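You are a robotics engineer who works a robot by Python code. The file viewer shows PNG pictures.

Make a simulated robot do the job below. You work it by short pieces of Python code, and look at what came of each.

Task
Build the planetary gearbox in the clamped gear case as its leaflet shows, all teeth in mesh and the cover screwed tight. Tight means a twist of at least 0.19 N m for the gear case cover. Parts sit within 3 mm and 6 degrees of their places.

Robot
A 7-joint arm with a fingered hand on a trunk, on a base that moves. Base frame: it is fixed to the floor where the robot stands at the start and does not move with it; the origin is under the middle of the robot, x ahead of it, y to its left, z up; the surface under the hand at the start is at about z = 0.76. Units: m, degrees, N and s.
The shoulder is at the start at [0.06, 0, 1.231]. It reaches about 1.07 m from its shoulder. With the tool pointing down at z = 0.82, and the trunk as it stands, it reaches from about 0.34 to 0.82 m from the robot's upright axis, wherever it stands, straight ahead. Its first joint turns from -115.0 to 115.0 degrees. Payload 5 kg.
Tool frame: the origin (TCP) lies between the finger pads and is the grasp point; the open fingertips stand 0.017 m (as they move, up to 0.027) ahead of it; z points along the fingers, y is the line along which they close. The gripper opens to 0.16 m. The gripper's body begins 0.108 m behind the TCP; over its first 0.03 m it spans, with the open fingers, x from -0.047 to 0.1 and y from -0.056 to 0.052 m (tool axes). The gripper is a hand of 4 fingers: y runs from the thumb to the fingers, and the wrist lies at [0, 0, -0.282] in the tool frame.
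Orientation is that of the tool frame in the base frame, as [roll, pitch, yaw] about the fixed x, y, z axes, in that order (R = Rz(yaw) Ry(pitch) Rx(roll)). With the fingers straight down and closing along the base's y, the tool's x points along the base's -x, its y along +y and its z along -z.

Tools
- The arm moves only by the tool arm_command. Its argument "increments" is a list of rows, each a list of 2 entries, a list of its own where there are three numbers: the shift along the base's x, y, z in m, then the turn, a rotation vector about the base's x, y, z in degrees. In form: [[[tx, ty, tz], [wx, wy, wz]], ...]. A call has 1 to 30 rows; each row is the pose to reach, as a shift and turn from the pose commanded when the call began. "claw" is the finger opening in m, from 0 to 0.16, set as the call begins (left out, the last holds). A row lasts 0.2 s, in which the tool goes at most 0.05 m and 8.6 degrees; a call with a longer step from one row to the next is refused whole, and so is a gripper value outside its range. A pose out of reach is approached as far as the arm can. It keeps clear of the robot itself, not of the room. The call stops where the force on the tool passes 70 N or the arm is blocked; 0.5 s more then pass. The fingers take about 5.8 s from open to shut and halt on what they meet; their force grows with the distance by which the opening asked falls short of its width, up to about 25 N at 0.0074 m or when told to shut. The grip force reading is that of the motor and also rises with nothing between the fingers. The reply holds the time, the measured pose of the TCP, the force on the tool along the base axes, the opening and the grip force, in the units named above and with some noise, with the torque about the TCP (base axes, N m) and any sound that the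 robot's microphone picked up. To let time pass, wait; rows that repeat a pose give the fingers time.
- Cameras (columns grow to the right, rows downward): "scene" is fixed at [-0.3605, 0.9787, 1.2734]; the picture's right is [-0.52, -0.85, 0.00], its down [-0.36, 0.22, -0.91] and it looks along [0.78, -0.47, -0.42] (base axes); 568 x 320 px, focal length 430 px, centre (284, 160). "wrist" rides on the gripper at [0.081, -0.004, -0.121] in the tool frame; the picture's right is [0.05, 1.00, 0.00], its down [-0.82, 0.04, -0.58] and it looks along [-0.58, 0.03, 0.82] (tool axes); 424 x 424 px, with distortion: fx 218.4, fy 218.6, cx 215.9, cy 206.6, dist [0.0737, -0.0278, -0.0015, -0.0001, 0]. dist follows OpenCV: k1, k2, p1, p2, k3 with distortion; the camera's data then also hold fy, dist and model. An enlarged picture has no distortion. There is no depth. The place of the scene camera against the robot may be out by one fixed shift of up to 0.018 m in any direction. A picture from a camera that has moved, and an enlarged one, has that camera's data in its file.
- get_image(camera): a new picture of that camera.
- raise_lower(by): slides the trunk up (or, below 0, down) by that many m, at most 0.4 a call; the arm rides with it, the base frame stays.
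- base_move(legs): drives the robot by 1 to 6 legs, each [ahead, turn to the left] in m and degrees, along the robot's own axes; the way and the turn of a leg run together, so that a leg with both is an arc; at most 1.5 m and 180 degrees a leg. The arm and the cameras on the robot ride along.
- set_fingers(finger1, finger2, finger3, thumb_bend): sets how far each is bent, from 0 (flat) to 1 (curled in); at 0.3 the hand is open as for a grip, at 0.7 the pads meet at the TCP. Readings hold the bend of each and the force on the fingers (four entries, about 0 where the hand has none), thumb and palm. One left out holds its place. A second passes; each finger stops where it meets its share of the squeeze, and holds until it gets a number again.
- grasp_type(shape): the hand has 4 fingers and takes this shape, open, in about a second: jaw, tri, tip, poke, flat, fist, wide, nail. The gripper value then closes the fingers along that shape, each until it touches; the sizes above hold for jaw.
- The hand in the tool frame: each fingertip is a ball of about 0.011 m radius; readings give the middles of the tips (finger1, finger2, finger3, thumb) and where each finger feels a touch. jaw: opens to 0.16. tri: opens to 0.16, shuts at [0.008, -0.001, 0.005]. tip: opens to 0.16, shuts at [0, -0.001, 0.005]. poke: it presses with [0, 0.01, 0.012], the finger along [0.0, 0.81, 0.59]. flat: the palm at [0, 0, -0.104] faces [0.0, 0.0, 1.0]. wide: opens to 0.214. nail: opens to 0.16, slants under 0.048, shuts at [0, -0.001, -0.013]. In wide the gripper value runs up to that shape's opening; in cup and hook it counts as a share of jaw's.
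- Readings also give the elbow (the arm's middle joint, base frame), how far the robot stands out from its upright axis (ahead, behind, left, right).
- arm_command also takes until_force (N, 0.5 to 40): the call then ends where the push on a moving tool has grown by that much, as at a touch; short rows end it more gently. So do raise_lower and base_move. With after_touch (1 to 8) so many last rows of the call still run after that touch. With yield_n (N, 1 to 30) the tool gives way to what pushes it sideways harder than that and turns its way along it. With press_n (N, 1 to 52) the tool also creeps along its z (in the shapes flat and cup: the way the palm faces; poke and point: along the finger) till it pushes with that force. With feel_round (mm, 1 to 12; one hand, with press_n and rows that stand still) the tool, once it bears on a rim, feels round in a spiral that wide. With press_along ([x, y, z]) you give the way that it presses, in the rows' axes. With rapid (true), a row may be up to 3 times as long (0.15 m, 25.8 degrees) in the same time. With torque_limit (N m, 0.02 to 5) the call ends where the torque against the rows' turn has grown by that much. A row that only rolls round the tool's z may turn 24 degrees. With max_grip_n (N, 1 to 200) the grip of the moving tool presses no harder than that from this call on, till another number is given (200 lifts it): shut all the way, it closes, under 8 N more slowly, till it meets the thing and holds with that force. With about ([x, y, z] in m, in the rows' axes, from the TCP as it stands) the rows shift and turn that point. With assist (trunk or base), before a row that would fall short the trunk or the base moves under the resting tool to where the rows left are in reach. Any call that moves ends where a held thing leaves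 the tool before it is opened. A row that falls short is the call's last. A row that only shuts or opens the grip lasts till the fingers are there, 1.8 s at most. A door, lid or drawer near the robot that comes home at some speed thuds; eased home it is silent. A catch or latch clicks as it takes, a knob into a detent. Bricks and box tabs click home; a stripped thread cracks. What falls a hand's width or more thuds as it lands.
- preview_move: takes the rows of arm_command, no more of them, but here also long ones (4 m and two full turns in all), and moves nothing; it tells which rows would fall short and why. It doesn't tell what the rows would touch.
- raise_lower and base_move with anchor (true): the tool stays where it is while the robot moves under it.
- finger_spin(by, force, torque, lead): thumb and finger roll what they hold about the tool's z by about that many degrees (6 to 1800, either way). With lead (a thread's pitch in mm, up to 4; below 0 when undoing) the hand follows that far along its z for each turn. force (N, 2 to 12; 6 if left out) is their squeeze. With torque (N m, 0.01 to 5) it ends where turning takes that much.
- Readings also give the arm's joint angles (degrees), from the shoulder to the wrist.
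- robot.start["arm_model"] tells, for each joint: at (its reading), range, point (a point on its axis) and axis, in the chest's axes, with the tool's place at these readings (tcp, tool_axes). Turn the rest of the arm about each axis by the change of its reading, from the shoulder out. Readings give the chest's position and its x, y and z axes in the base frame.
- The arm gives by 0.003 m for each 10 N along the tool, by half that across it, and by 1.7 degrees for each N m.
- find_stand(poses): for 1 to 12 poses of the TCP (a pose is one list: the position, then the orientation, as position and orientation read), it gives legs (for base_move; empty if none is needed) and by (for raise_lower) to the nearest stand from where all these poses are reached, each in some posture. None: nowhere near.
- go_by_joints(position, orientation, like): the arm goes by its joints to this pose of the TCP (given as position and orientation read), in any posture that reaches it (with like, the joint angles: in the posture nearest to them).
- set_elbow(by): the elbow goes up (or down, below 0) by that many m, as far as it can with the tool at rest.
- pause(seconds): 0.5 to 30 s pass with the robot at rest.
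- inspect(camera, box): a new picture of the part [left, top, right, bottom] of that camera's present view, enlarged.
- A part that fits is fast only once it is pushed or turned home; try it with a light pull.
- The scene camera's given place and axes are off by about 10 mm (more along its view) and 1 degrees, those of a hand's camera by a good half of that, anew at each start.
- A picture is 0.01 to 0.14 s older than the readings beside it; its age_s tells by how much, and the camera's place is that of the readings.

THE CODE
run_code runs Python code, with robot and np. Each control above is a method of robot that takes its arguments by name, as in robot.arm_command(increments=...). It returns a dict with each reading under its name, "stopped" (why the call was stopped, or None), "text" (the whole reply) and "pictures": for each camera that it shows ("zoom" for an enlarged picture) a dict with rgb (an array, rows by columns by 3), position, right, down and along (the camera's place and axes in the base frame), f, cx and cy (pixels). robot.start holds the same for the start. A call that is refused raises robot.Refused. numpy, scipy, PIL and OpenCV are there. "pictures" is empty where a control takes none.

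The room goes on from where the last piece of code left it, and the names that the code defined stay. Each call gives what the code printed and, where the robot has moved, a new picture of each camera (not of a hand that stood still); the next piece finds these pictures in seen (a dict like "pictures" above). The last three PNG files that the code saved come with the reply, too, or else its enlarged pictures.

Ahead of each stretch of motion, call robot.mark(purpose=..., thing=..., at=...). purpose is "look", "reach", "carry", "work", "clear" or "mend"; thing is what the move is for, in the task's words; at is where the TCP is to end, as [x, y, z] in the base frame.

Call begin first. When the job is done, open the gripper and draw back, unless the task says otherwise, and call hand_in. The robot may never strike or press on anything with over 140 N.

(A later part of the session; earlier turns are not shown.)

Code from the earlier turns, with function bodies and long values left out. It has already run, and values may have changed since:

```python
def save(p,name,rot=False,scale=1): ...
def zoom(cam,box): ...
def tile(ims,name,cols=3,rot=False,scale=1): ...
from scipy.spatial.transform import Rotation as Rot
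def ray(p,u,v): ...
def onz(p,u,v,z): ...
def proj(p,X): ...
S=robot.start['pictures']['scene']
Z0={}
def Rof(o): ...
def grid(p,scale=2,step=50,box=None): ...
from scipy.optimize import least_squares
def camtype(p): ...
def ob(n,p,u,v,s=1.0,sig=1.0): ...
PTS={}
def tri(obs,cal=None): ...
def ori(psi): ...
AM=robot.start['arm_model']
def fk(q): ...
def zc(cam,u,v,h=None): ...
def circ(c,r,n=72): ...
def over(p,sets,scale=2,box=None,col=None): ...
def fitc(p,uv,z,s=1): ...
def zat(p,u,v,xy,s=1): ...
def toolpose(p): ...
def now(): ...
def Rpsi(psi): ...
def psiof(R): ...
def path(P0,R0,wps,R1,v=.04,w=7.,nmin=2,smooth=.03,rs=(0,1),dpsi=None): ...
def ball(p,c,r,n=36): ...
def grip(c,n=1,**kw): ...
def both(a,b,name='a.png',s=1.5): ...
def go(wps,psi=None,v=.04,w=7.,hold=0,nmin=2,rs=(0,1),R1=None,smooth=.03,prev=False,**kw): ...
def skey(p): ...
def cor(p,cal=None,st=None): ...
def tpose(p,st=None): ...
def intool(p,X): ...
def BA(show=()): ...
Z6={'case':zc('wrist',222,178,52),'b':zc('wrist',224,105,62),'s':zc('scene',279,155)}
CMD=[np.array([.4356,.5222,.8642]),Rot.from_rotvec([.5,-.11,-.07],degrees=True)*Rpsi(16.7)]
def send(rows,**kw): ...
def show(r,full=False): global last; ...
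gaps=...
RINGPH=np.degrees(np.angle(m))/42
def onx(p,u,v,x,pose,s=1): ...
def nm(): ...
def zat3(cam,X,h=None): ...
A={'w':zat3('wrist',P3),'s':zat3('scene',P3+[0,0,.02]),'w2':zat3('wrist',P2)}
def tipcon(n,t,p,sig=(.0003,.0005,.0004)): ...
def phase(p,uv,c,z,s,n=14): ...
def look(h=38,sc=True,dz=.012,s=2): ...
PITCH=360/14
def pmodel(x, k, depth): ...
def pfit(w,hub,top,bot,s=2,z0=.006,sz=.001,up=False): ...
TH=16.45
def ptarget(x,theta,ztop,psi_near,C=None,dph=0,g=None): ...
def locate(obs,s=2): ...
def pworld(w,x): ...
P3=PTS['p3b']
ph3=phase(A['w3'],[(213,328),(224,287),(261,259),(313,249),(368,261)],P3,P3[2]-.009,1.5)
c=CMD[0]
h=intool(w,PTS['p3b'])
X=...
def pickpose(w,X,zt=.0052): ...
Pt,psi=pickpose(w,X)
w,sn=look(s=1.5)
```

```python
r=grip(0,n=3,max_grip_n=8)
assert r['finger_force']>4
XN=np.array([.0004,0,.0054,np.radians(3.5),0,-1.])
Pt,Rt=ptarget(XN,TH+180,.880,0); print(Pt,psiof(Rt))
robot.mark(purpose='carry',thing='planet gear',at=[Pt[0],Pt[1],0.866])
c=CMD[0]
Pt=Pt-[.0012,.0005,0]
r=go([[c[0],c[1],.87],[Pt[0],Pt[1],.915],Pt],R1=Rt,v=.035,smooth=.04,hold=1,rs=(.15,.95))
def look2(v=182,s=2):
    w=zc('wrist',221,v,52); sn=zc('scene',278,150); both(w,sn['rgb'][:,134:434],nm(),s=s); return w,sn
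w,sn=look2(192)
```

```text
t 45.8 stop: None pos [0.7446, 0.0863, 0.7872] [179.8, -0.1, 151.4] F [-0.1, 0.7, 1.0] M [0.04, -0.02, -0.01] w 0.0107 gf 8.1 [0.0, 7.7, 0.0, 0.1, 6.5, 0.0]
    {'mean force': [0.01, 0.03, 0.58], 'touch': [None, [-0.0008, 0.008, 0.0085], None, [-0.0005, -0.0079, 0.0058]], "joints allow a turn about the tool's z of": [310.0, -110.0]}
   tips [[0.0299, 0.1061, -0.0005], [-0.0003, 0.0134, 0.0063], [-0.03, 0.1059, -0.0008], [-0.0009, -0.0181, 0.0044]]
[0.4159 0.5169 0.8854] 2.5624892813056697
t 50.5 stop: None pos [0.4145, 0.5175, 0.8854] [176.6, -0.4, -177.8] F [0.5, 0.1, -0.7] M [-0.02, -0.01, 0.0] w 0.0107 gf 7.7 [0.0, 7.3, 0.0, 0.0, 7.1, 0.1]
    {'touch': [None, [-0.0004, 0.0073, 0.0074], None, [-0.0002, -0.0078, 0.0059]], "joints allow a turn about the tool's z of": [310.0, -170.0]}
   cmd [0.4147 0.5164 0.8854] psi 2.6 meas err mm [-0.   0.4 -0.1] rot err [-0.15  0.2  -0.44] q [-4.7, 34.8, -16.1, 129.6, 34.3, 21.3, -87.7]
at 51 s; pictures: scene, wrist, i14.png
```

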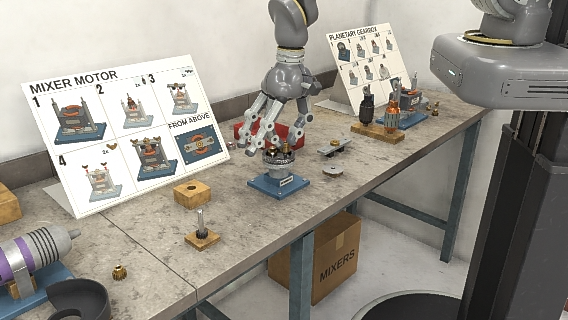

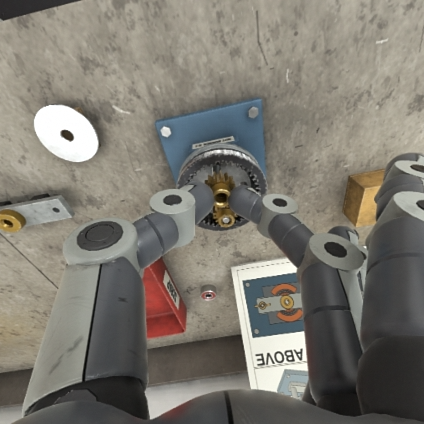

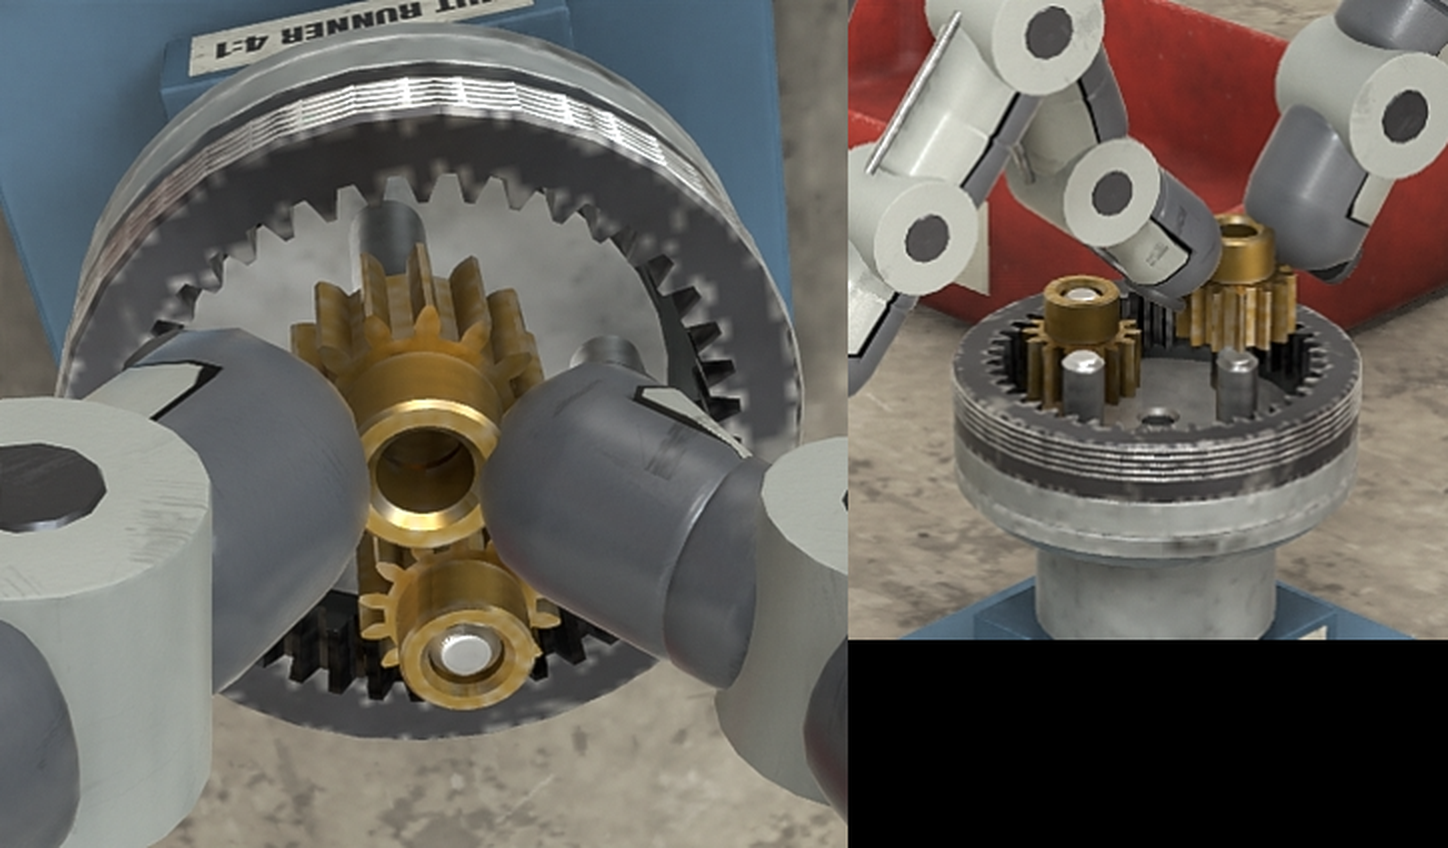

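```python
RC,RR,_=fitc(Z6['case'],gaps,.8462,2); print(RC,RR)
def ringobs(w,uvs,s=2):
    G=np.array([np.r_[RC[:2]+RR*np.array([np.cos(a),np.sin(a)]),RC[2]] for a in np.radians(RINGPH+np.arange(42)*360/42)])
    U=proj(cor(w),G)*s
    return [(w,G[np.linalg.norm(U-uv,axis=1).argmin()],uv) for uv in uvs]
locate([(w,'qFL',(466,656))]+ringobs(w,[(396,176),(447,174),(497,178),(544,191),(591,209),(346,187),(297,205),(252,229),(375,700),(336,693),(298,681),(540,679),(577,661)]))
X=pfit(w,(426,479),{0:(428,305),1:(487,321),2:(529,359),-1:(366,313),-2:(316,344)},{0:(417,243),1:(474,256),2:(514,290),-1:(362,250),-2:(317,283)},z0=.0052,sz=.0004)
t,b,ph=pworld(w,X); print('pin',PTS['qNR'],'want',(3*RINGPH-2*TH)%PITCH)
print('tri hub',tri([(w,426/2,479/2),(sn,(1239-848)/2,228/2)]), 'pin px',proj(cor(sn),PTS['qNR'])*2+[848,0])
print('pin base',onz(cor(w),386/2,199/2,.8338))
```

```text
[0.4354 0.5233 0.8462] 0.03310567709041333
station [ 0.5  1.4 -0.   1.1  0.5  0.5] res [ 1.6  0.6 -0.5  1.4 -0.3  0.6  0.2  0.6  1.2 -0.7 -0.  -1.1 -0.7  0.9  0.1  0.3  0.7 -0.3  0.1 -0.9 -1.2 -0.8 -2.2 -0.5  0.3 -0.7  1.1  0.1] tool-CMD mm [ 0.54  1.21 -0.28]
hub top mm [-0.18  0.13  5.19] tilt [ 3.6 -0.3] phase 1.2 bottom [-0.28 -1.2  26.15] rms 1.40 sd [0.2  0.05 0.33] [0.3 0.3]
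top [0.4154 0.518  0.8799] bottom [0.4154 0.5179 0.8589] phase 1.0
pin [0.415  0.5171 0.8538] want 3.5624892813056412
tri hub [0.4468 0.5366 0.8612] pin px [[1503.6093  357.0474]]
pin base [0.4108 0.5168 0.8338]
at 51 s; pictures: none, as the robot has not moved
```

```python
def sc(U,V,s=2): return ((U-424*s)/s+134,V/s)
print('tri hub',tri([(w,426/2,479/2),(sn,*sc(1239,228))]))
save(over(sn,[circ(t,.0075,24),circ(b,.0118,28),circ(PTS['qNR'],.002,8),circ(PTS['qFL'],.002,8),circ(PTS['qNL'],.002,8)],scale=5,box=(225,90,385,210)),nm())
```

```text
tri hub [0.4139 0.5176 0.8816]
at 51 s; pictures: i15.png
```

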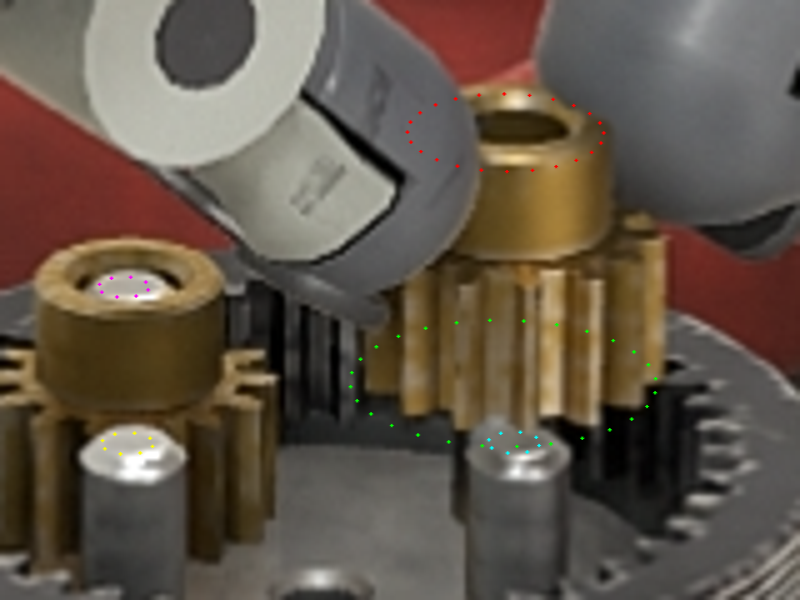

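```python
def turned(d): return Rot.from_euler('z',d,degrees=True)*CMD[1]
c=CMD[0]+[.0003,-.0008,0]
r=go([c+[0,0,-.002],[c[0],c[1],.8665]],R1=turned(2.5),rs=(0,.3),v=.003,smooth=.001,until_force=2.5)
w,sn=look2(192,1.5)
```

```text
t 52.6 stop: None pos [0.4157, 0.5157, 0.8663] [176.6, -0.2, -175.0] F [0.2, 0.2, -0.7] M [-0.02, -0.01, 0.04] w 0.0107 gf 7.7 [0.0, 7.7, 0.0, 0.0, 6.9, 0.1]
    {'touch': [None, [0.0005, 0.0077, 0.0071], None, [0.0003, -0.0078, 0.0065]], "joints allow a turn about the tool's z of": [310.0, -170.0]}
   cmd [0.415  0.5156 0.8665] psi 5.1 meas err mm [ 0.  -0.3  0.1] rot err [-0.22  0.31 -0.14] q [-1.3, 37.2, -12.6, 128.9, 35.4, 18.6, -90.7]
at 53 s; pictures: scene, wrist, i16.png
```

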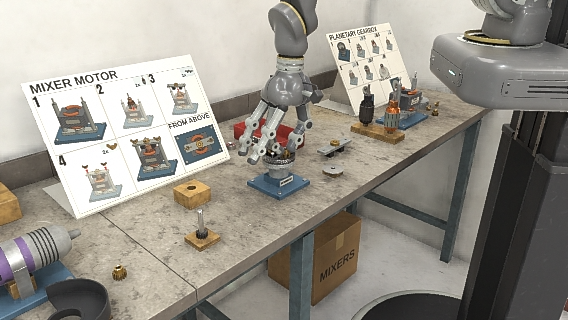

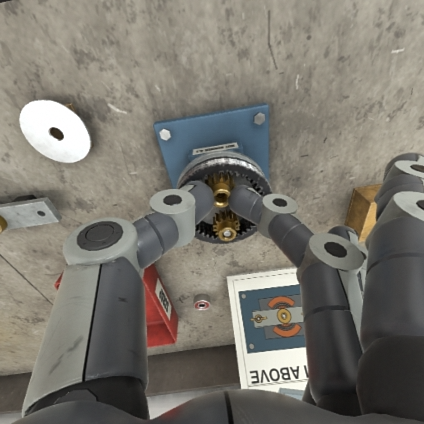

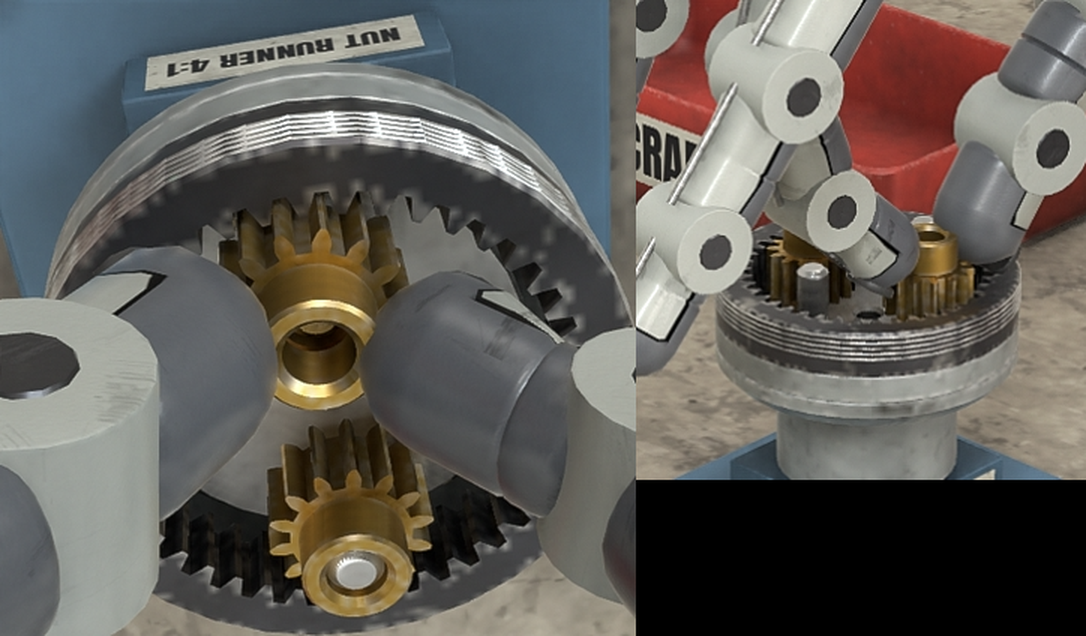

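```python
robot.mark(purpose='clear',thing='planet gear',at=CMD[0].tolist())
r=grip(.02)
w,sn=look2(200,1.5)
P4=PTS['p4']
ph4=phase(Z0['p4'],[(1205-848,412),(1209-848,383),(1227-848,360),(1255-848,346),(1286-848,347),(1316-848,360),(1338-848,383),(1347-848,412),(1341-848,440),(1322-848,463)],P4,P4[2]-.009,2)
print(ph4+PITCH*np.arange(4))
print('stator',tri([(Z0['w_motor'],109,181),(Z0['s_p4'],243/2,261/2)]),'plate',onz(cor(Z0['w_motor']),28,92,.772))
print('nuts',[onz(cor(Z0['cover']),u/2,v/2,.772) for u,v in ((432,102),(340,135),(520,98),(70,176))])
print('p4 now',proj(cor(S),P4))
save(zc('scene',435,108),nm())
```

```text
t 53.9 stop: None pos [0.4158, 0.5157, 0.8666] [176.6, -0.2, -175.0] F [0.5, 0.2, 0.7] M [-0.02, 0.0, 0.01] w 0.0202 gf 0.1 [0.0, 0.1, 0.1, 0.0, 0.0, 0.1]
    {'mean force': [0.05, 0.32, -0.26], "joints allow a turn about the tool's z of": [310.0, -170.0]}
   tips [[0.0298, 0.1226, -0.0132], [-0.0005, 0.02, 0.0055], [-0.0293, 0.1209, -0.0123], [0.0003, -0.0225, 0.0041]]
  r [11.8 11.6 11.4 11.5 11.4 11.5 11.8 12.  11.9 11.9] coh 0.95 phase -10.04
[-10.0407  15.6736  41.3879  67.1021]
stator [ 0.603  -0.1311  0.859 ] plate [ 0.5967 -0.1735  0.772 ]
nuts [array([ 0.6552, -0.2399,  0.772 ]), array([ 0.6629, -0.2567,  0.772 ]), array([ 0.6534, -0.2242,  0.772 ]), array([ 0.6744, -0.3063,  0.772 ])]
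p4 now [[435.7586 109.7242]]
at 54 s; pictures: scene, wrist, i17.png, i18.png
```

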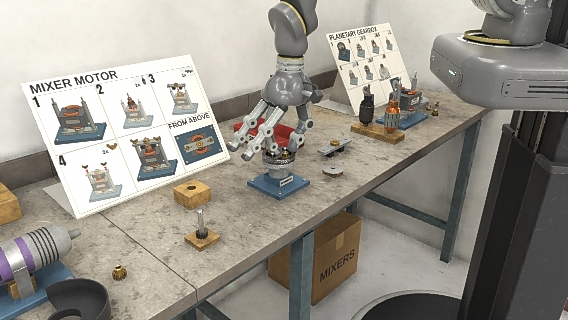

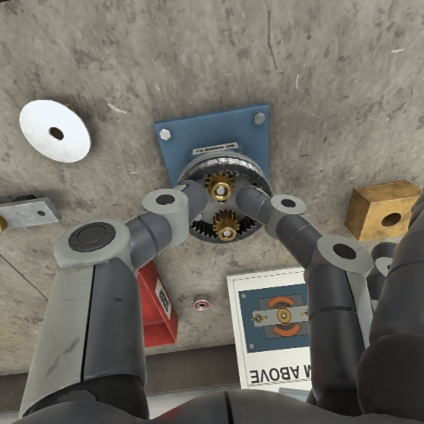

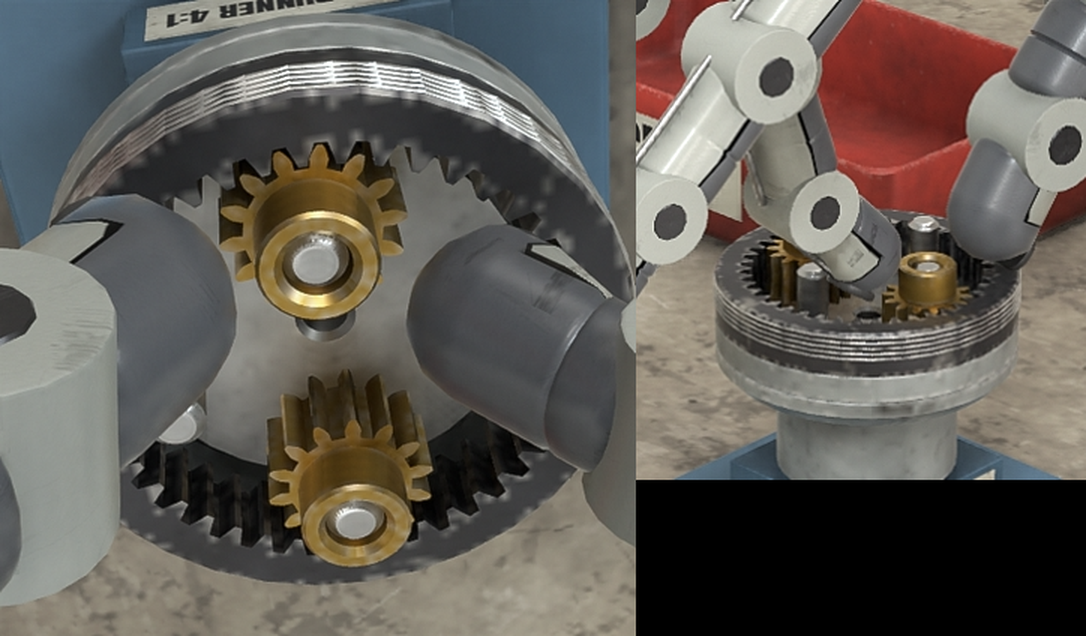

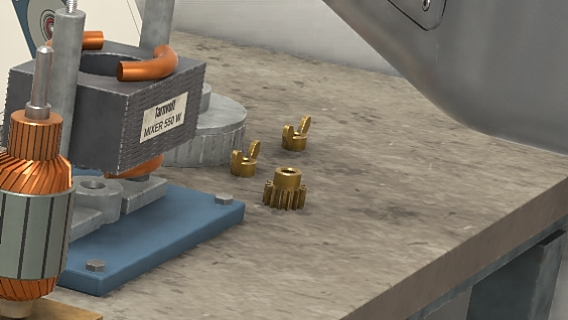

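```python
def gochk(wps,psi=None,R1=None,v=.04,w=7.,rs=(0,1),smooth=.03,hold=0,**kw):
    if R1 is None: R1=Rpsi(psi)
    rows=path(CMD[0],CMD[1],wps,R1,v,w,2,smooth,rs); rows+=[rows[-1]]*hold
    assert len(rows)<=30,len(rows)
    t=robot.preview_move(increments=rows)['text']
    if not t.startswith('every row is in reach'): print(t); raise SystemError('not in reach')
    return send(rows,**kw)
robot.mark(purpose='reach',thing='planet gear',at=[P4[0],P4[1],0.786])
c=CMD[0]
r=gochk([[c[0],c[1],.915],[.50,.17,.975],[P4[0]-.001,P4[1],.975],[P4[0]-.001,P4[1],.808]],41.4,v=.046,claw=.03,smooth=.05,rs=(.05,.8),hold=1)
w,sn=look()
```

```text
would fall short: row 19, 20 (row 19: joint 1, 7 at its end (1 is at the shoulder); short by 0.012 m and 1.0 degrees; another posture of the arm reaches the last pose; with assist the robot looks for a place from which the rows are in reach)
fingertips at the last pose, as now bent (base frame): [[0.501, -0.145, 0.822], [0.591, -0.203, 0.802], [0.547, -0.107, 0.82], [0.619, -0.234, 0.804]]
Traceback (most recent call last):
  File "code47", line 11, in <module>
    r=gochk([[c[0],c[1],.915],[.50,.17,.975],[P4[0]-.001,P4[1],.975],[P4[0]-.001,P4[1],.808]],41.4,v=.046,claw=.03,smooth=.05,rs=(.05,.8),hold=1)
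  File "code47", line 7, in gochk
    if not t.startswith('every row is in reach'): print(t); raise SystemError('not in reach')
                                                            ^^^^^^^^^^^^^^^^^^^^^^^^^^^^^^^^^
SystemError: not in reach
at 54 s; pictures: scene, wrist
```

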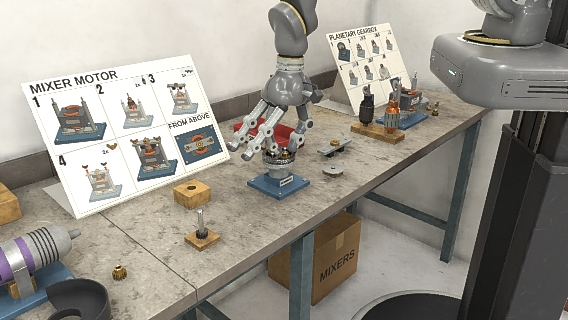

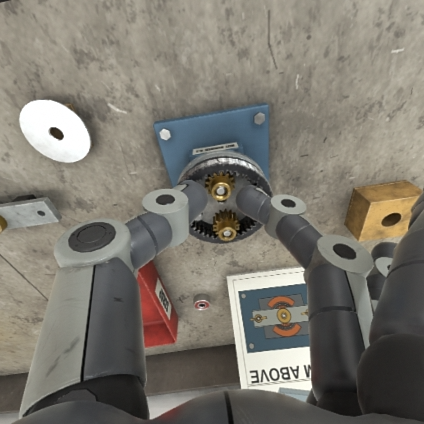

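```python
wp=[[c[0],c[1],.915],[.48,.20,.965],[.485,-.02,.965],[.55,-.23,.86],[P4[0]-.001,P4[1],.835],[P4[0]-.001,P4[1],.808]]
rows=path(CMD[0],CMD[1],wp[:-1]+[[P4[0]-.001,P4[1],.785]],Rpsi(44),.046,7,2,.05,(.05,.9))
t=robot.preview_move(increments=rows)['text']; print(len(rows),t)
assert t.startswith('every')
r=gochk(wp,41.4,v=.046,claw=.03,smooth=.05,rs=(.05,.92),hold=1)
w,sn=look()
```

```text
23 would fall short: row 19, 20 (row 19: joint 1, 7 at its end (1 is at the shoulder); short by 0.012 m and 1.0 degrees; another posture of the arm reaches the last pose; with assist the robot looks for a place from which the rows are in reach)
fingertips at the last pose, as now bent (base frame): [[0.497, -0.15, 0.799], [0.59, -0.203, 0.779], [0.542, -0.11, 0.797], [0.62, -0.234, 0.781]]
Traceback (most recent call last):
  File "code48", line 5, in <module>
    assert t.startswith('every')
           ~~~~~~~~~~~~^^^^^^^^^
AssertionError
at 54 s; pictures: scene, wrist
```

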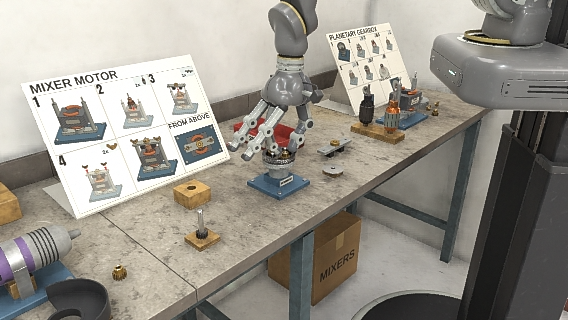

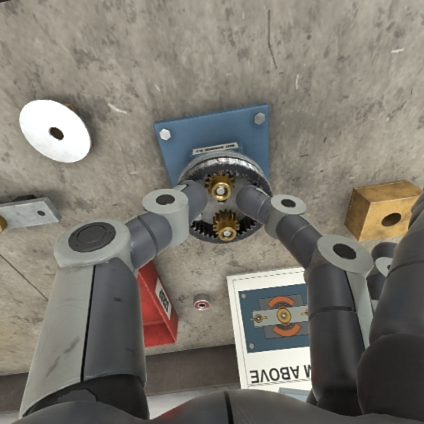

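```python
CH=np.array([.1086,.1631,1.231]);RCH=Rot.from_euler('z',np.degrees(np.arctan2(.8331,.5532)),degrees=True).as_matrix()
RNG=np.array(AM['range'])
def ik(P,R,q0,j1=None):
    def res(q):
        p,Rq,_=fk(q); e=[(CH+RCH@p-P)*1000,Rot.from_matrix(RCH@Rq@R.as_matrix().T).as_rotvec(degrees=True)*3,(q-q0)*.001]
        if j1 is not None: e.append([q[0]-j1])
        return np.concatenate(e)
    s=least_squares(res,q0); return s.x,s.cost
for P in ([.6044,-.2185,.785],[.6044,-.2185,.83],[.6044,-.2185,.88],[.6044,-.2185,.94],[.58,-.20,.88],[.56,-.16,.93],[.7,-.238,.80]):
    for j1 in (90,100,111):
        q,cst=ik(np.array(P),Rpsi(41.4),np.array([100,65,0,80,0,45,-165.]),j1); print(P,np.round(q,1),round(cst,3))
```

```text
[0.6044, -0.2185, 0.785] [  90.    66.   -14.4   78.6   10.1   44.3 -199.7] 0.001
[0.6044, -0.2185, 0.785] [ 100.    64.9    0.9   78.6  -12.3   42.4 -184.5] 0.0
[0.6044, -0.2185, 0.785] [ 111.    66.5   17.7   78.6  -38.2   45.2 -169.4] 0.001
[0.6044, -0.2185, 0.83] [  90.    60.7  -14.2   81.2    7.    47.1 -199.2] 0.001
[0.6044, -0.2185, 0.83] [ 100.    59.7    0.9   81.2  -13.    45.5 -185.5] 0.0
[0.6044, -0.2185, 0.83] [ 111.    61.3   17.5   81.2  -36.2   47.9 -171.7] 0.001
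[0.6044, -0.2185, 0.88] [  90.    55.3  -14.1   83.     3.4   50.9 -198.9] 0.001
[0.6044, -0.2185, 0.88] [ 100.    54.4    0.9   83.   -14.    49.6 -186.7] 0.0
[0.6044, -0.2185, 0.88] [ 111.    55.8   17.4   83.   -34.3   51.6 -174.5] 0.001
[0.6044, -0.2185, 0.94] [  90.    49.4  -14.1   84.    -0.8   56.6 -198.9] 0.001
[0.6044, -0.2185, 0.94] [ 100.    48.5    0.9   84.   -15.6   55.5 -188.6] 0.001
[0.6044, -0.2185, 0.94] [ 111.    49.8   17.3   84.   -32.8   57.1 -178.1] 0.001
[0.58, -0.2, 0.88] [  90.    51.9  -13.6   90.3    4.7   46.3 -198.6] 0.001
[0.58, -0.2, 0.88] [ 100.    51.     0.4   90.3  -12.2   45.  -186.1] 0.0
[0.58, -0.2, 0.88] [ 111.    52.2   15.8   90.3  -31.7   46.8 -173.2] 0.001
[0.56, -0.16, 0.93] [  90.    41.8  -10.6  100.3   -0.6   45.3 -193.4] 0.001
[0.56, -0.16, 0.93] [ 100.    41.4    2.4  100.3  -14.2   44.7 -182.8] 0.001
[0.56, -0.16, 0.93] [ 111.    42.6   16.7  100.3  -29.8   46.2 -171.7] 0.001
[0.7, -0.238, 0.8] [  90.    75.5  -11.7   53.1   -2.3   61.5 -193.3] 0.001
[0.7, -0.238, 0.8] [ 100.    75.4   10.1   53.1  -28.9   61.3 -181.2] 0.001
[0.7, -0.238, 0.8] [ 111.    79.9   35.9   53.1  -61.6   67.8 -170.9] 0.003
at 54 s; pictures: none, as the robot has not moved
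```

```python
wp=[[c[0],c[1],.915],[.50,.20,.968],[P4[0]-.001,P4[1],.965],[P4[0]-.001,P4[1],.808]]
r=gochk(wp,39,v=.044,claw=.03,smooth=.04,rs=(.25,.95),hold=1)
w,sn=look()
```

```text
t 59.1 stop: None pos [0.6049, -0.2187, 0.807] [179.6, -0.1, -141.3] F [0.3, 0.4, -0.2] M [0.02, 0.04, 0.02] w 0.0304 gf 0.1 [0.1, 0.0, 0.0, 0.0, 0.0, 0.0]
    {"joints allow a turn about the tool's z of": [360.0, 0.0]}
   cmd [ 0.6041 -0.2181  0.808 ] psi 39.0 meas err mm [ 1.8 -0.8 -0.4] rot err [ 0.14  0.27 -0.4 ] q [108.4, 63.4, 14.0, 79.5, -32.0, 46.4, -170.9]
at 59 s; pictures: scene, wrist, i19.png
```

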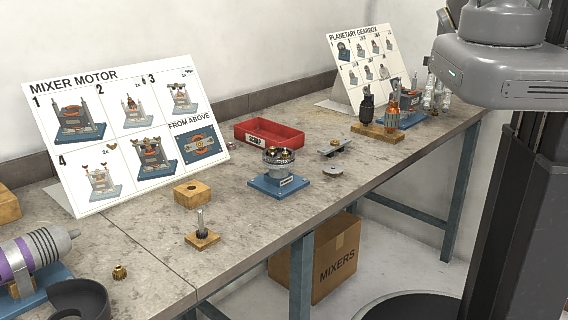

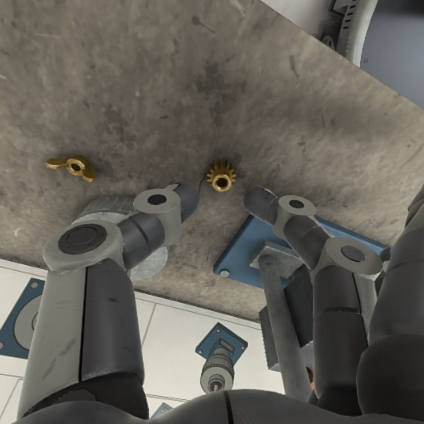

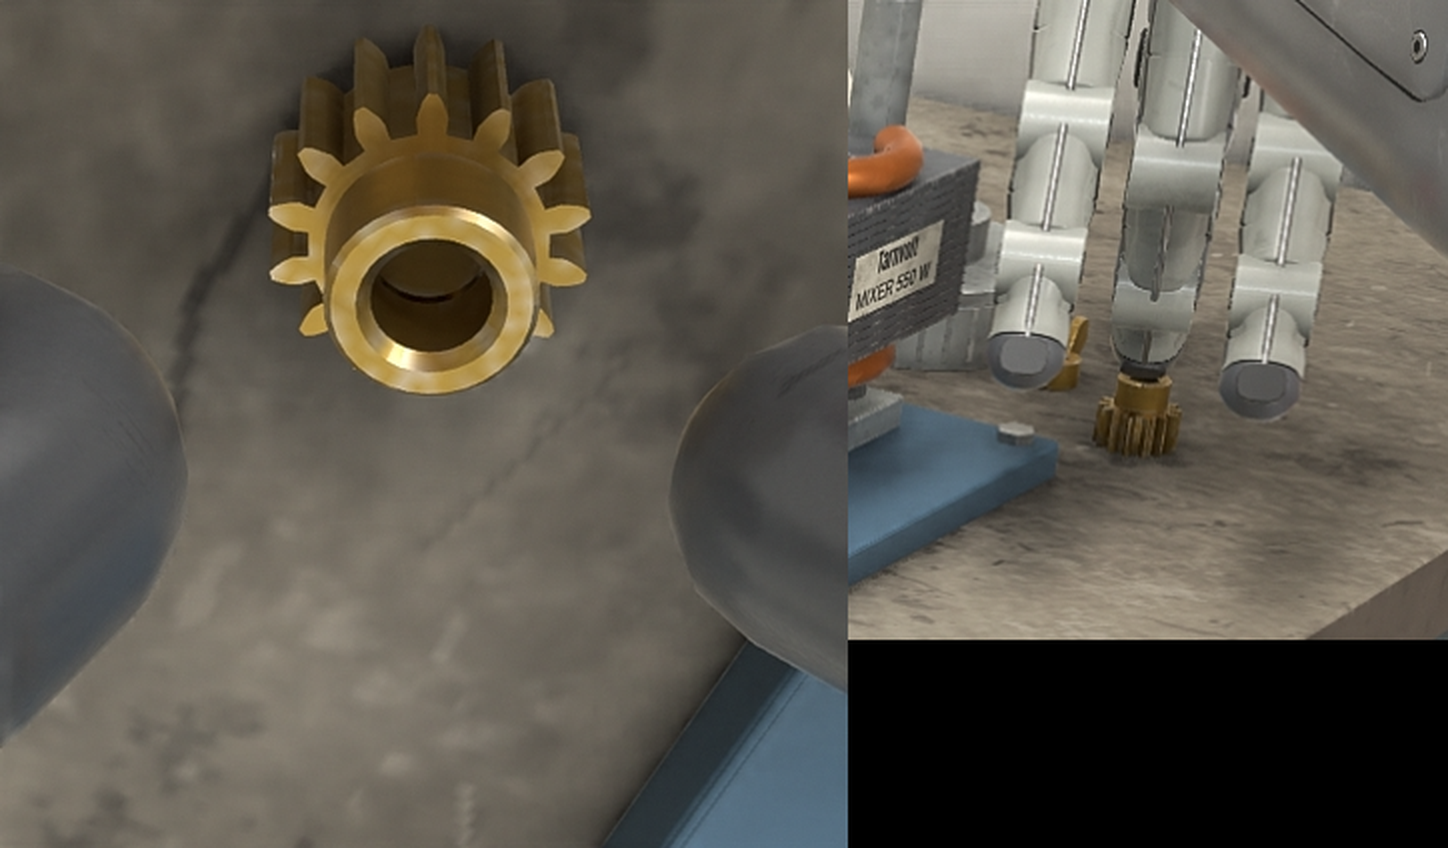

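```python
ob('p4',w,432,305,2)
BA(('p4',))
h=intool(w,PTS['p4']); print(h*1e3)
X=pfit(w,(432,305),{0:(432,94),1:(506,110),2:(563,151),3:(591,214),4:(586,278),-1:(358,108),-2:(300,150),-3:(270,213),-4:(271,277)},{0:(429,25),1:(499,40),2:(552,80),-1:(358,39),-2:(305,78)},z0=h[2],sz=.0003)
Pt,psi=pickpose(w,X); print(Pt,psi)
assert .783<Pt[2]<.789
r=gochk([Pt],min(psi,42),v=.008,until_force=3)
w,sn=look(s=1.5)
```

```text
scene [-0.0054  0.0061 -0.009  -0.015  -0.0052 -0.0133] [0.0016 0.0019 0.0018 0.0017 0.0014 0.0012]
wrist [-0.0029 -0.0015 -0.0024 -0.0039 -0.004  -0.0083] [0.0006 0.0005 0.0006 0.002  0.002  0.0016] cost 21.7 n 99
p4 [ 0.6058 -0.2184  0.7812] [0.0006 0.0007 0.0009] maxres 0.6
[ 0.0314  1.0206 26.8637]
hub top mm [-0.05  1.01 26.9 ] tilt [ 0.3 -0.4] phase -3.1 bottom [-0.18  0.9  47.9 ] rms 0.75 sd [0.13 0.04 0.23] [0.2 0.2]
[ 0.6033 -0.2171  0.7863] 42.06738303854759
t 60.7 stop: None pos [0.6049, -0.2169, 0.787] [179.9, 0.0, -138.1] F [-0.1, -0.2, -0.2] M [0.05, -0.02, 0.04] w 0.0304 gf 0.1 [0.0, 0.0, 0.0, 0.0, 0.1, 0.1]
    {"joints allow a turn about the tool's z of": [360.0, 0.0]}
   cmd [ 0.6033 -0.2171  0.7863] psi 42.0 meas err mm [ 1.5 -0.4  0.9] rot err [-0.04  0.02 -0.22] q [108.6, 65.5, 14.2, 79.1, -32.8, 44.4, -172.6]
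at 61 s; pictures: scene, wrist, i20.png
```

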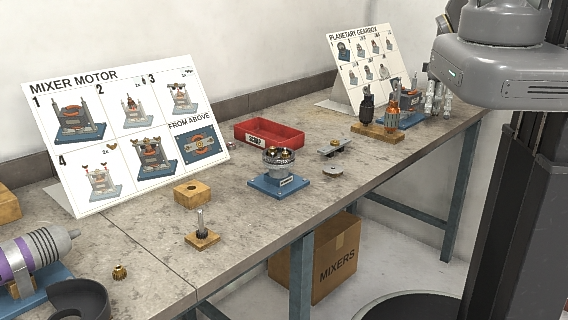

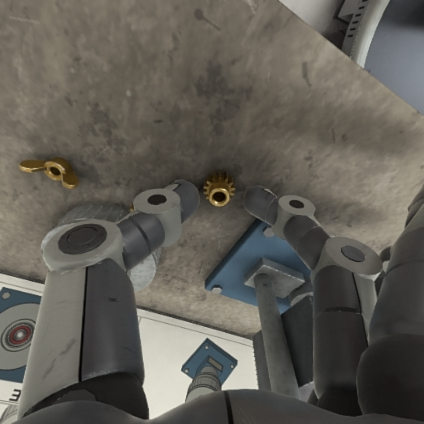

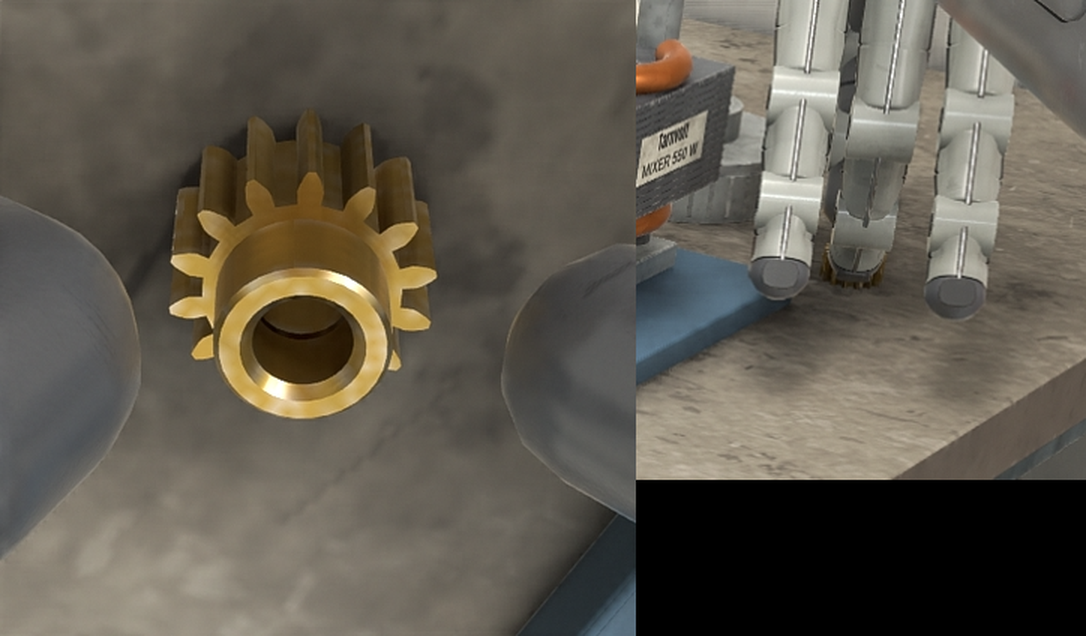

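```python
d=CMD[1].apply([.0006,-.001,.0007]).tolist()
r=send([[d,[0,0,0]]]*2,claw=.025)
r=grip(0,n=3,max_grip_n=8)
assert r['finger_force']>4
w=zc('wrist',221,194,38); save(w,nm(),scale=1.2)
Pt,Rt=ptarget(XN,TH-90,.880,16); print(Pt,psiof(Rt))
Pt=Pt-[.0006,.0009,0]
robot.mark(purpose='carry',thing='planet gear',at=[Pt[0],Pt[1],0.866])
c=CMD[0]
r=gochk([[c[0],c[1],.975],[.52,.16,.98],[Pt[0],Pt[1],.92],Pt],R1=Rt,v=.042,smooth=.04,hold=1,rs=(0,.5))
w,sn=look2(188)
```

```text
t 61.6 stop: None pos [0.6048, -0.2171, 0.7846] [179.9, 0.0, -138.1] F [-0.2, 0.3, -0.8] M [-0.01, -0.01, 0.04] w 0.0245 gf 0.1 [0.0, 0.0, 0.0, 0.1, 0.1, 0.1]
    {"joints allow a turn about the tool's z of": [360.0, 0.0]}
   cmd [ 0.6035 -0.2183  0.7856] psi 42.0 meas err mm [1.4 0.8 0.1] rot err [-0.05  0.07 -0.19] q [108.6, 65.7, 14.2, 78.9, -32.8, 44.3, -172.6]
t 63.3 stop: None pos [0.604, -0.2185, 0.7865] [179.9, 0.0, -138.1] F [0.0, 1.0, 1.0] M [0.04, 0.03, 0.0] w 0.0102 gf 7.6 [0.0, 8.5, 0.0, 0.0, 7.2, 0.1]
    {'mean force': [-0.18, 0.24, 0.91], 'touch': [None, [0.0011, 0.009, 0.0091], None, [-0.0002, -0.0086, 0.0058]], "joints allow a turn about the tool's z of": [360.0, 0.0]}
   tips [[0.0303, 0.1104, -0.0032], [-0.0005, 0.0156, 0.0068], [-0.03, 0.1072, -0.0009], [-0.0003, -0.0181, 0.0038]]
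[0.4421 0.5029 0.8854] 28.276774995591378
t 68.9 stop: None pos [0.4422, 0.5021, 0.8857] [176.6, 0.0, -151.7] F [0.9, -0.2, 0.1] M [0.01, 0.02, 0.02] w 0.0098 gf 8.2 [0.0, 7.3, 0.0, 0.1, 7.1, 0.0]
    {'touch': [None, [0.0011, 0.0075, 0.0074], None, [-0.0007, -0.0082, 0.0056]], "joints allow a turn about the tool's z of": [330.0, -140.0]}
   cmd [0.4415 0.502  0.8854] psi 28.3 meas err mm [ 0.1 -0.2  0.4] rot err [-0.03  0.06 -0.11] q [29.2, 35.7, 15.8, 127.1, -23.7, 21.3, -66.2]
at 69 s; pictures: scene, wrist, i21.png, i22.png
```

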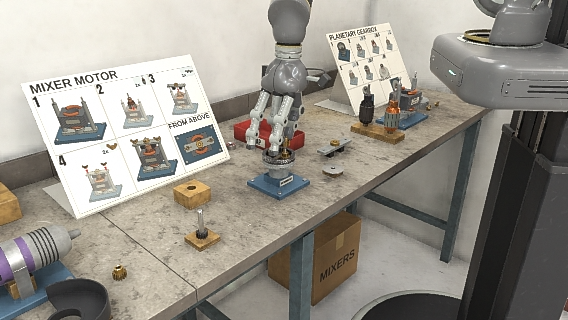

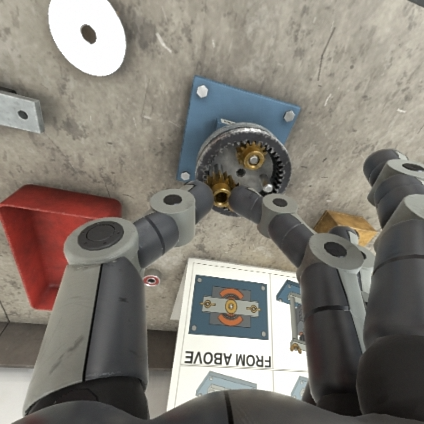

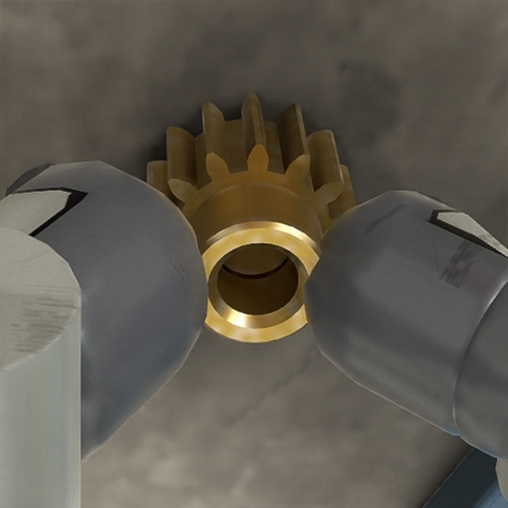

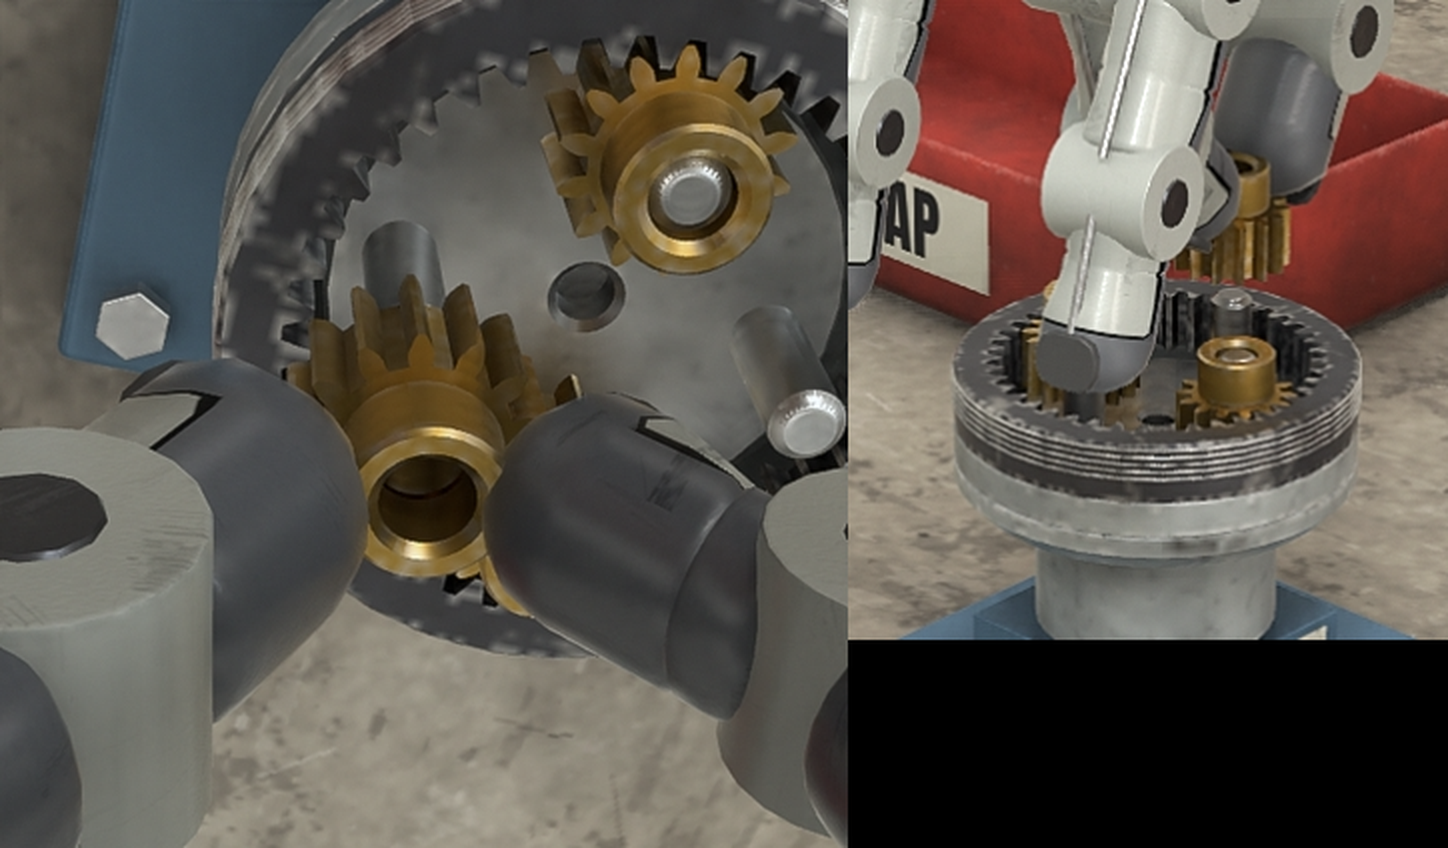

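```python
locate([(w,'qNR',(692,196)),(w,'qNL',(809,432)),(w,'qC',(586,297))])
X=pfit(w,(428,509),{0:(422,334),1:(481,342),2:(529,374),-1:(360,348),-2:(315,386)},{0:(411,274),1:(467,283),2:(510,314),-1:(355,286),-2:(312,320)},z0=.0045,sz=.0003)
t,b,ph=pworld(w,X); print('pin',PTS['qFR'],'want',(3*RINGPH-2*TH)%PITCH)
print('pin base',onz(cor(w),398/2,220/2,.8338))
print('scene: gear right edge',zat(sn,*sc(1290,235),b),'pin',zat(sn,*sc(1232,296),PTS['qFR']), 'hub right',zat(sn,*sc(1270,180),b))
o=cor(sn)['position'];dv=(b-o)[:2];dv/=np.linalg.norm(dv);lv=np.array([-dv[1],dv[0]])
print('lateral scene (left+) planet-pin mm',((zat(sn,*sc(1270,180),b)-zat(sn,*sc(1232,296),b))[:2]@lv+.0075)*1e3,'predicted',(b-PTS['qFR'])[:2]@lv*1e3)
```

```text
station [ 1.4  0.6  0.6  1.1 -1.5 -0. ] res [-1.   0.4  0.3 -0.2  0.7  0.4] tool-CMD mm [0.95 0.23 1.24]
hub top mm [0.57 0.54 4.56] tilt [ 3.5 -1.1] phase -4.0 bottom [ 0.16 -0.73 25.52] rms 1.05 sd [0.17 0.05 0.26] [0.3 0.3]
top [0.4415 0.5027 0.8821] bottom [0.4419 0.5029 0.8611] phase 6.5
pin [0.4413 0.5031 0.8538] want 3.5624892813056412
pin base [0.4377 0.5007 0.8338]
scene: gear right edge [0.4355 0.4926 0.8666] pin [0.4409 0.5025 0.8535] hub right [0.4377 0.496  0.8783]
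lateral scene (left+) planet-pin mm 0.30817839502603195 predicted 0.11716110659916108
at 69 s; pictures: none, as the robot has not moved
```

```python
c=CMD[0]+[-.0006,0,0]
r=go([c+[0,0,-.002],[c[0],c[1],.866]],R1=turned(-3),rs=(0,.3),v=.003,smooth=.001,until_force=2.5)
w,sn=look2(188,1.5)
```

```text
t 70.9 stop: None pos [0.4416, 0.5041, 0.8674] [176.5, 0.0, -154.9] F [-0.7, 0.1, 0.3] M [-0.02, 0.02, 0.0] w 0.0098 gf 8.5 [0.0, 7.6, 0.0, 0.1, 7.1, 0.0]
    {'touch': [None, [0.0012, 0.0084, 0.0069], None, [0.0008, -0.0082, 0.0063]], "joints allow a turn about the tool's z of": [330.0, -140.0]}
   cmd [0.4409 0.502  0.866 ] psi 25.3 meas err mm [0.7 1.  1.4] rot err [-0.16  0.07 -0.23] q [27.1, 38.2, 13.6, 126.6, -22.8, 18.5, -62.5]
at 71 s; pictures: scene, wrist, i23.png
```

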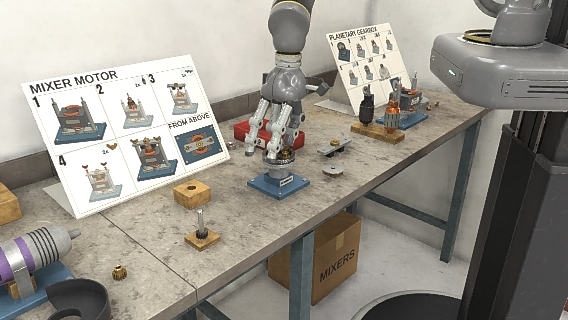

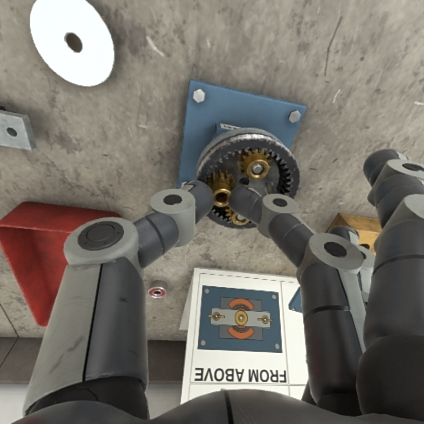

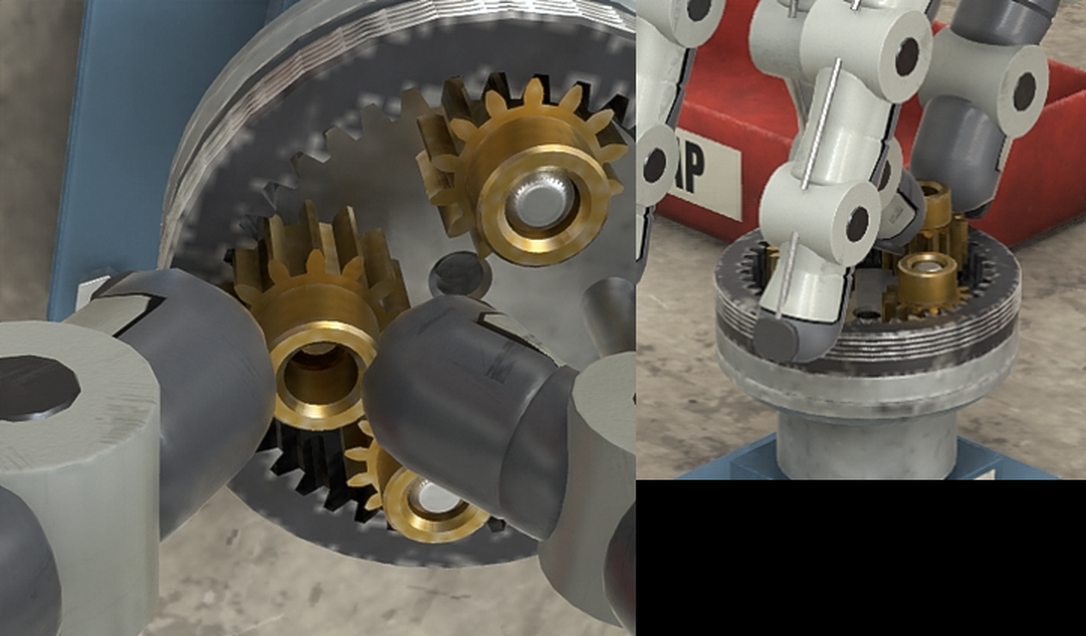

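```python
robot.mark(purpose='clear',thing='planet gear',at=CMD[0].tolist())
r=grip(.019)
w,sn=look2(188,1.5)
p=Z0['p1']; P1=onz(cor(p),822/3,393/3,.781); print(P1)
ph1=phase(p,[(812,547),(866,537),(757,541),(718,521),(707,495),(716,461),(948,478),(962,441),(946,413)],P1,.772,3); print(ph1-PITCH*np.arange(8))
G=zoom('scene',[0,200,230,320]); save(G,nm(),scale=1.5)
```

```text
t 72.2 stop: None pos [0.4421, 0.5024, 0.8655] [176.5, 0.0, -154.9] F [-0.2, -0.4, 0.1] M [-0.01, -0.03, -0.01] w 0.0165 gf 0.1 [0.0, 0.0, 0.1, 0.0, 0.0, 0.0]
    {'mean force': [0.04, -0.14, -0.12], "joints allow a turn about the tool's z of": [330.0, -140.0]}
   tips [[0.03, 0.123, -0.0114], [0.0002, 0.0196, 0.0069], [-0.0302, 0.1194, -0.0101], [-0.0005, -0.0222, 0.0036]]
[0.2858 0.9294 0.781 ]
  r [11.4 11.6 11.2 11.6 11.7 11.9 11.2 11.4 11.2] coh 0.93 phase 1.79
[   1.7853  -23.929   -49.6433  -75.3576 -101.0719 -126.7861 -152.5004 -178.2147]
at 72 s; pictures: scene, wrist, i24.png, i25.png
```

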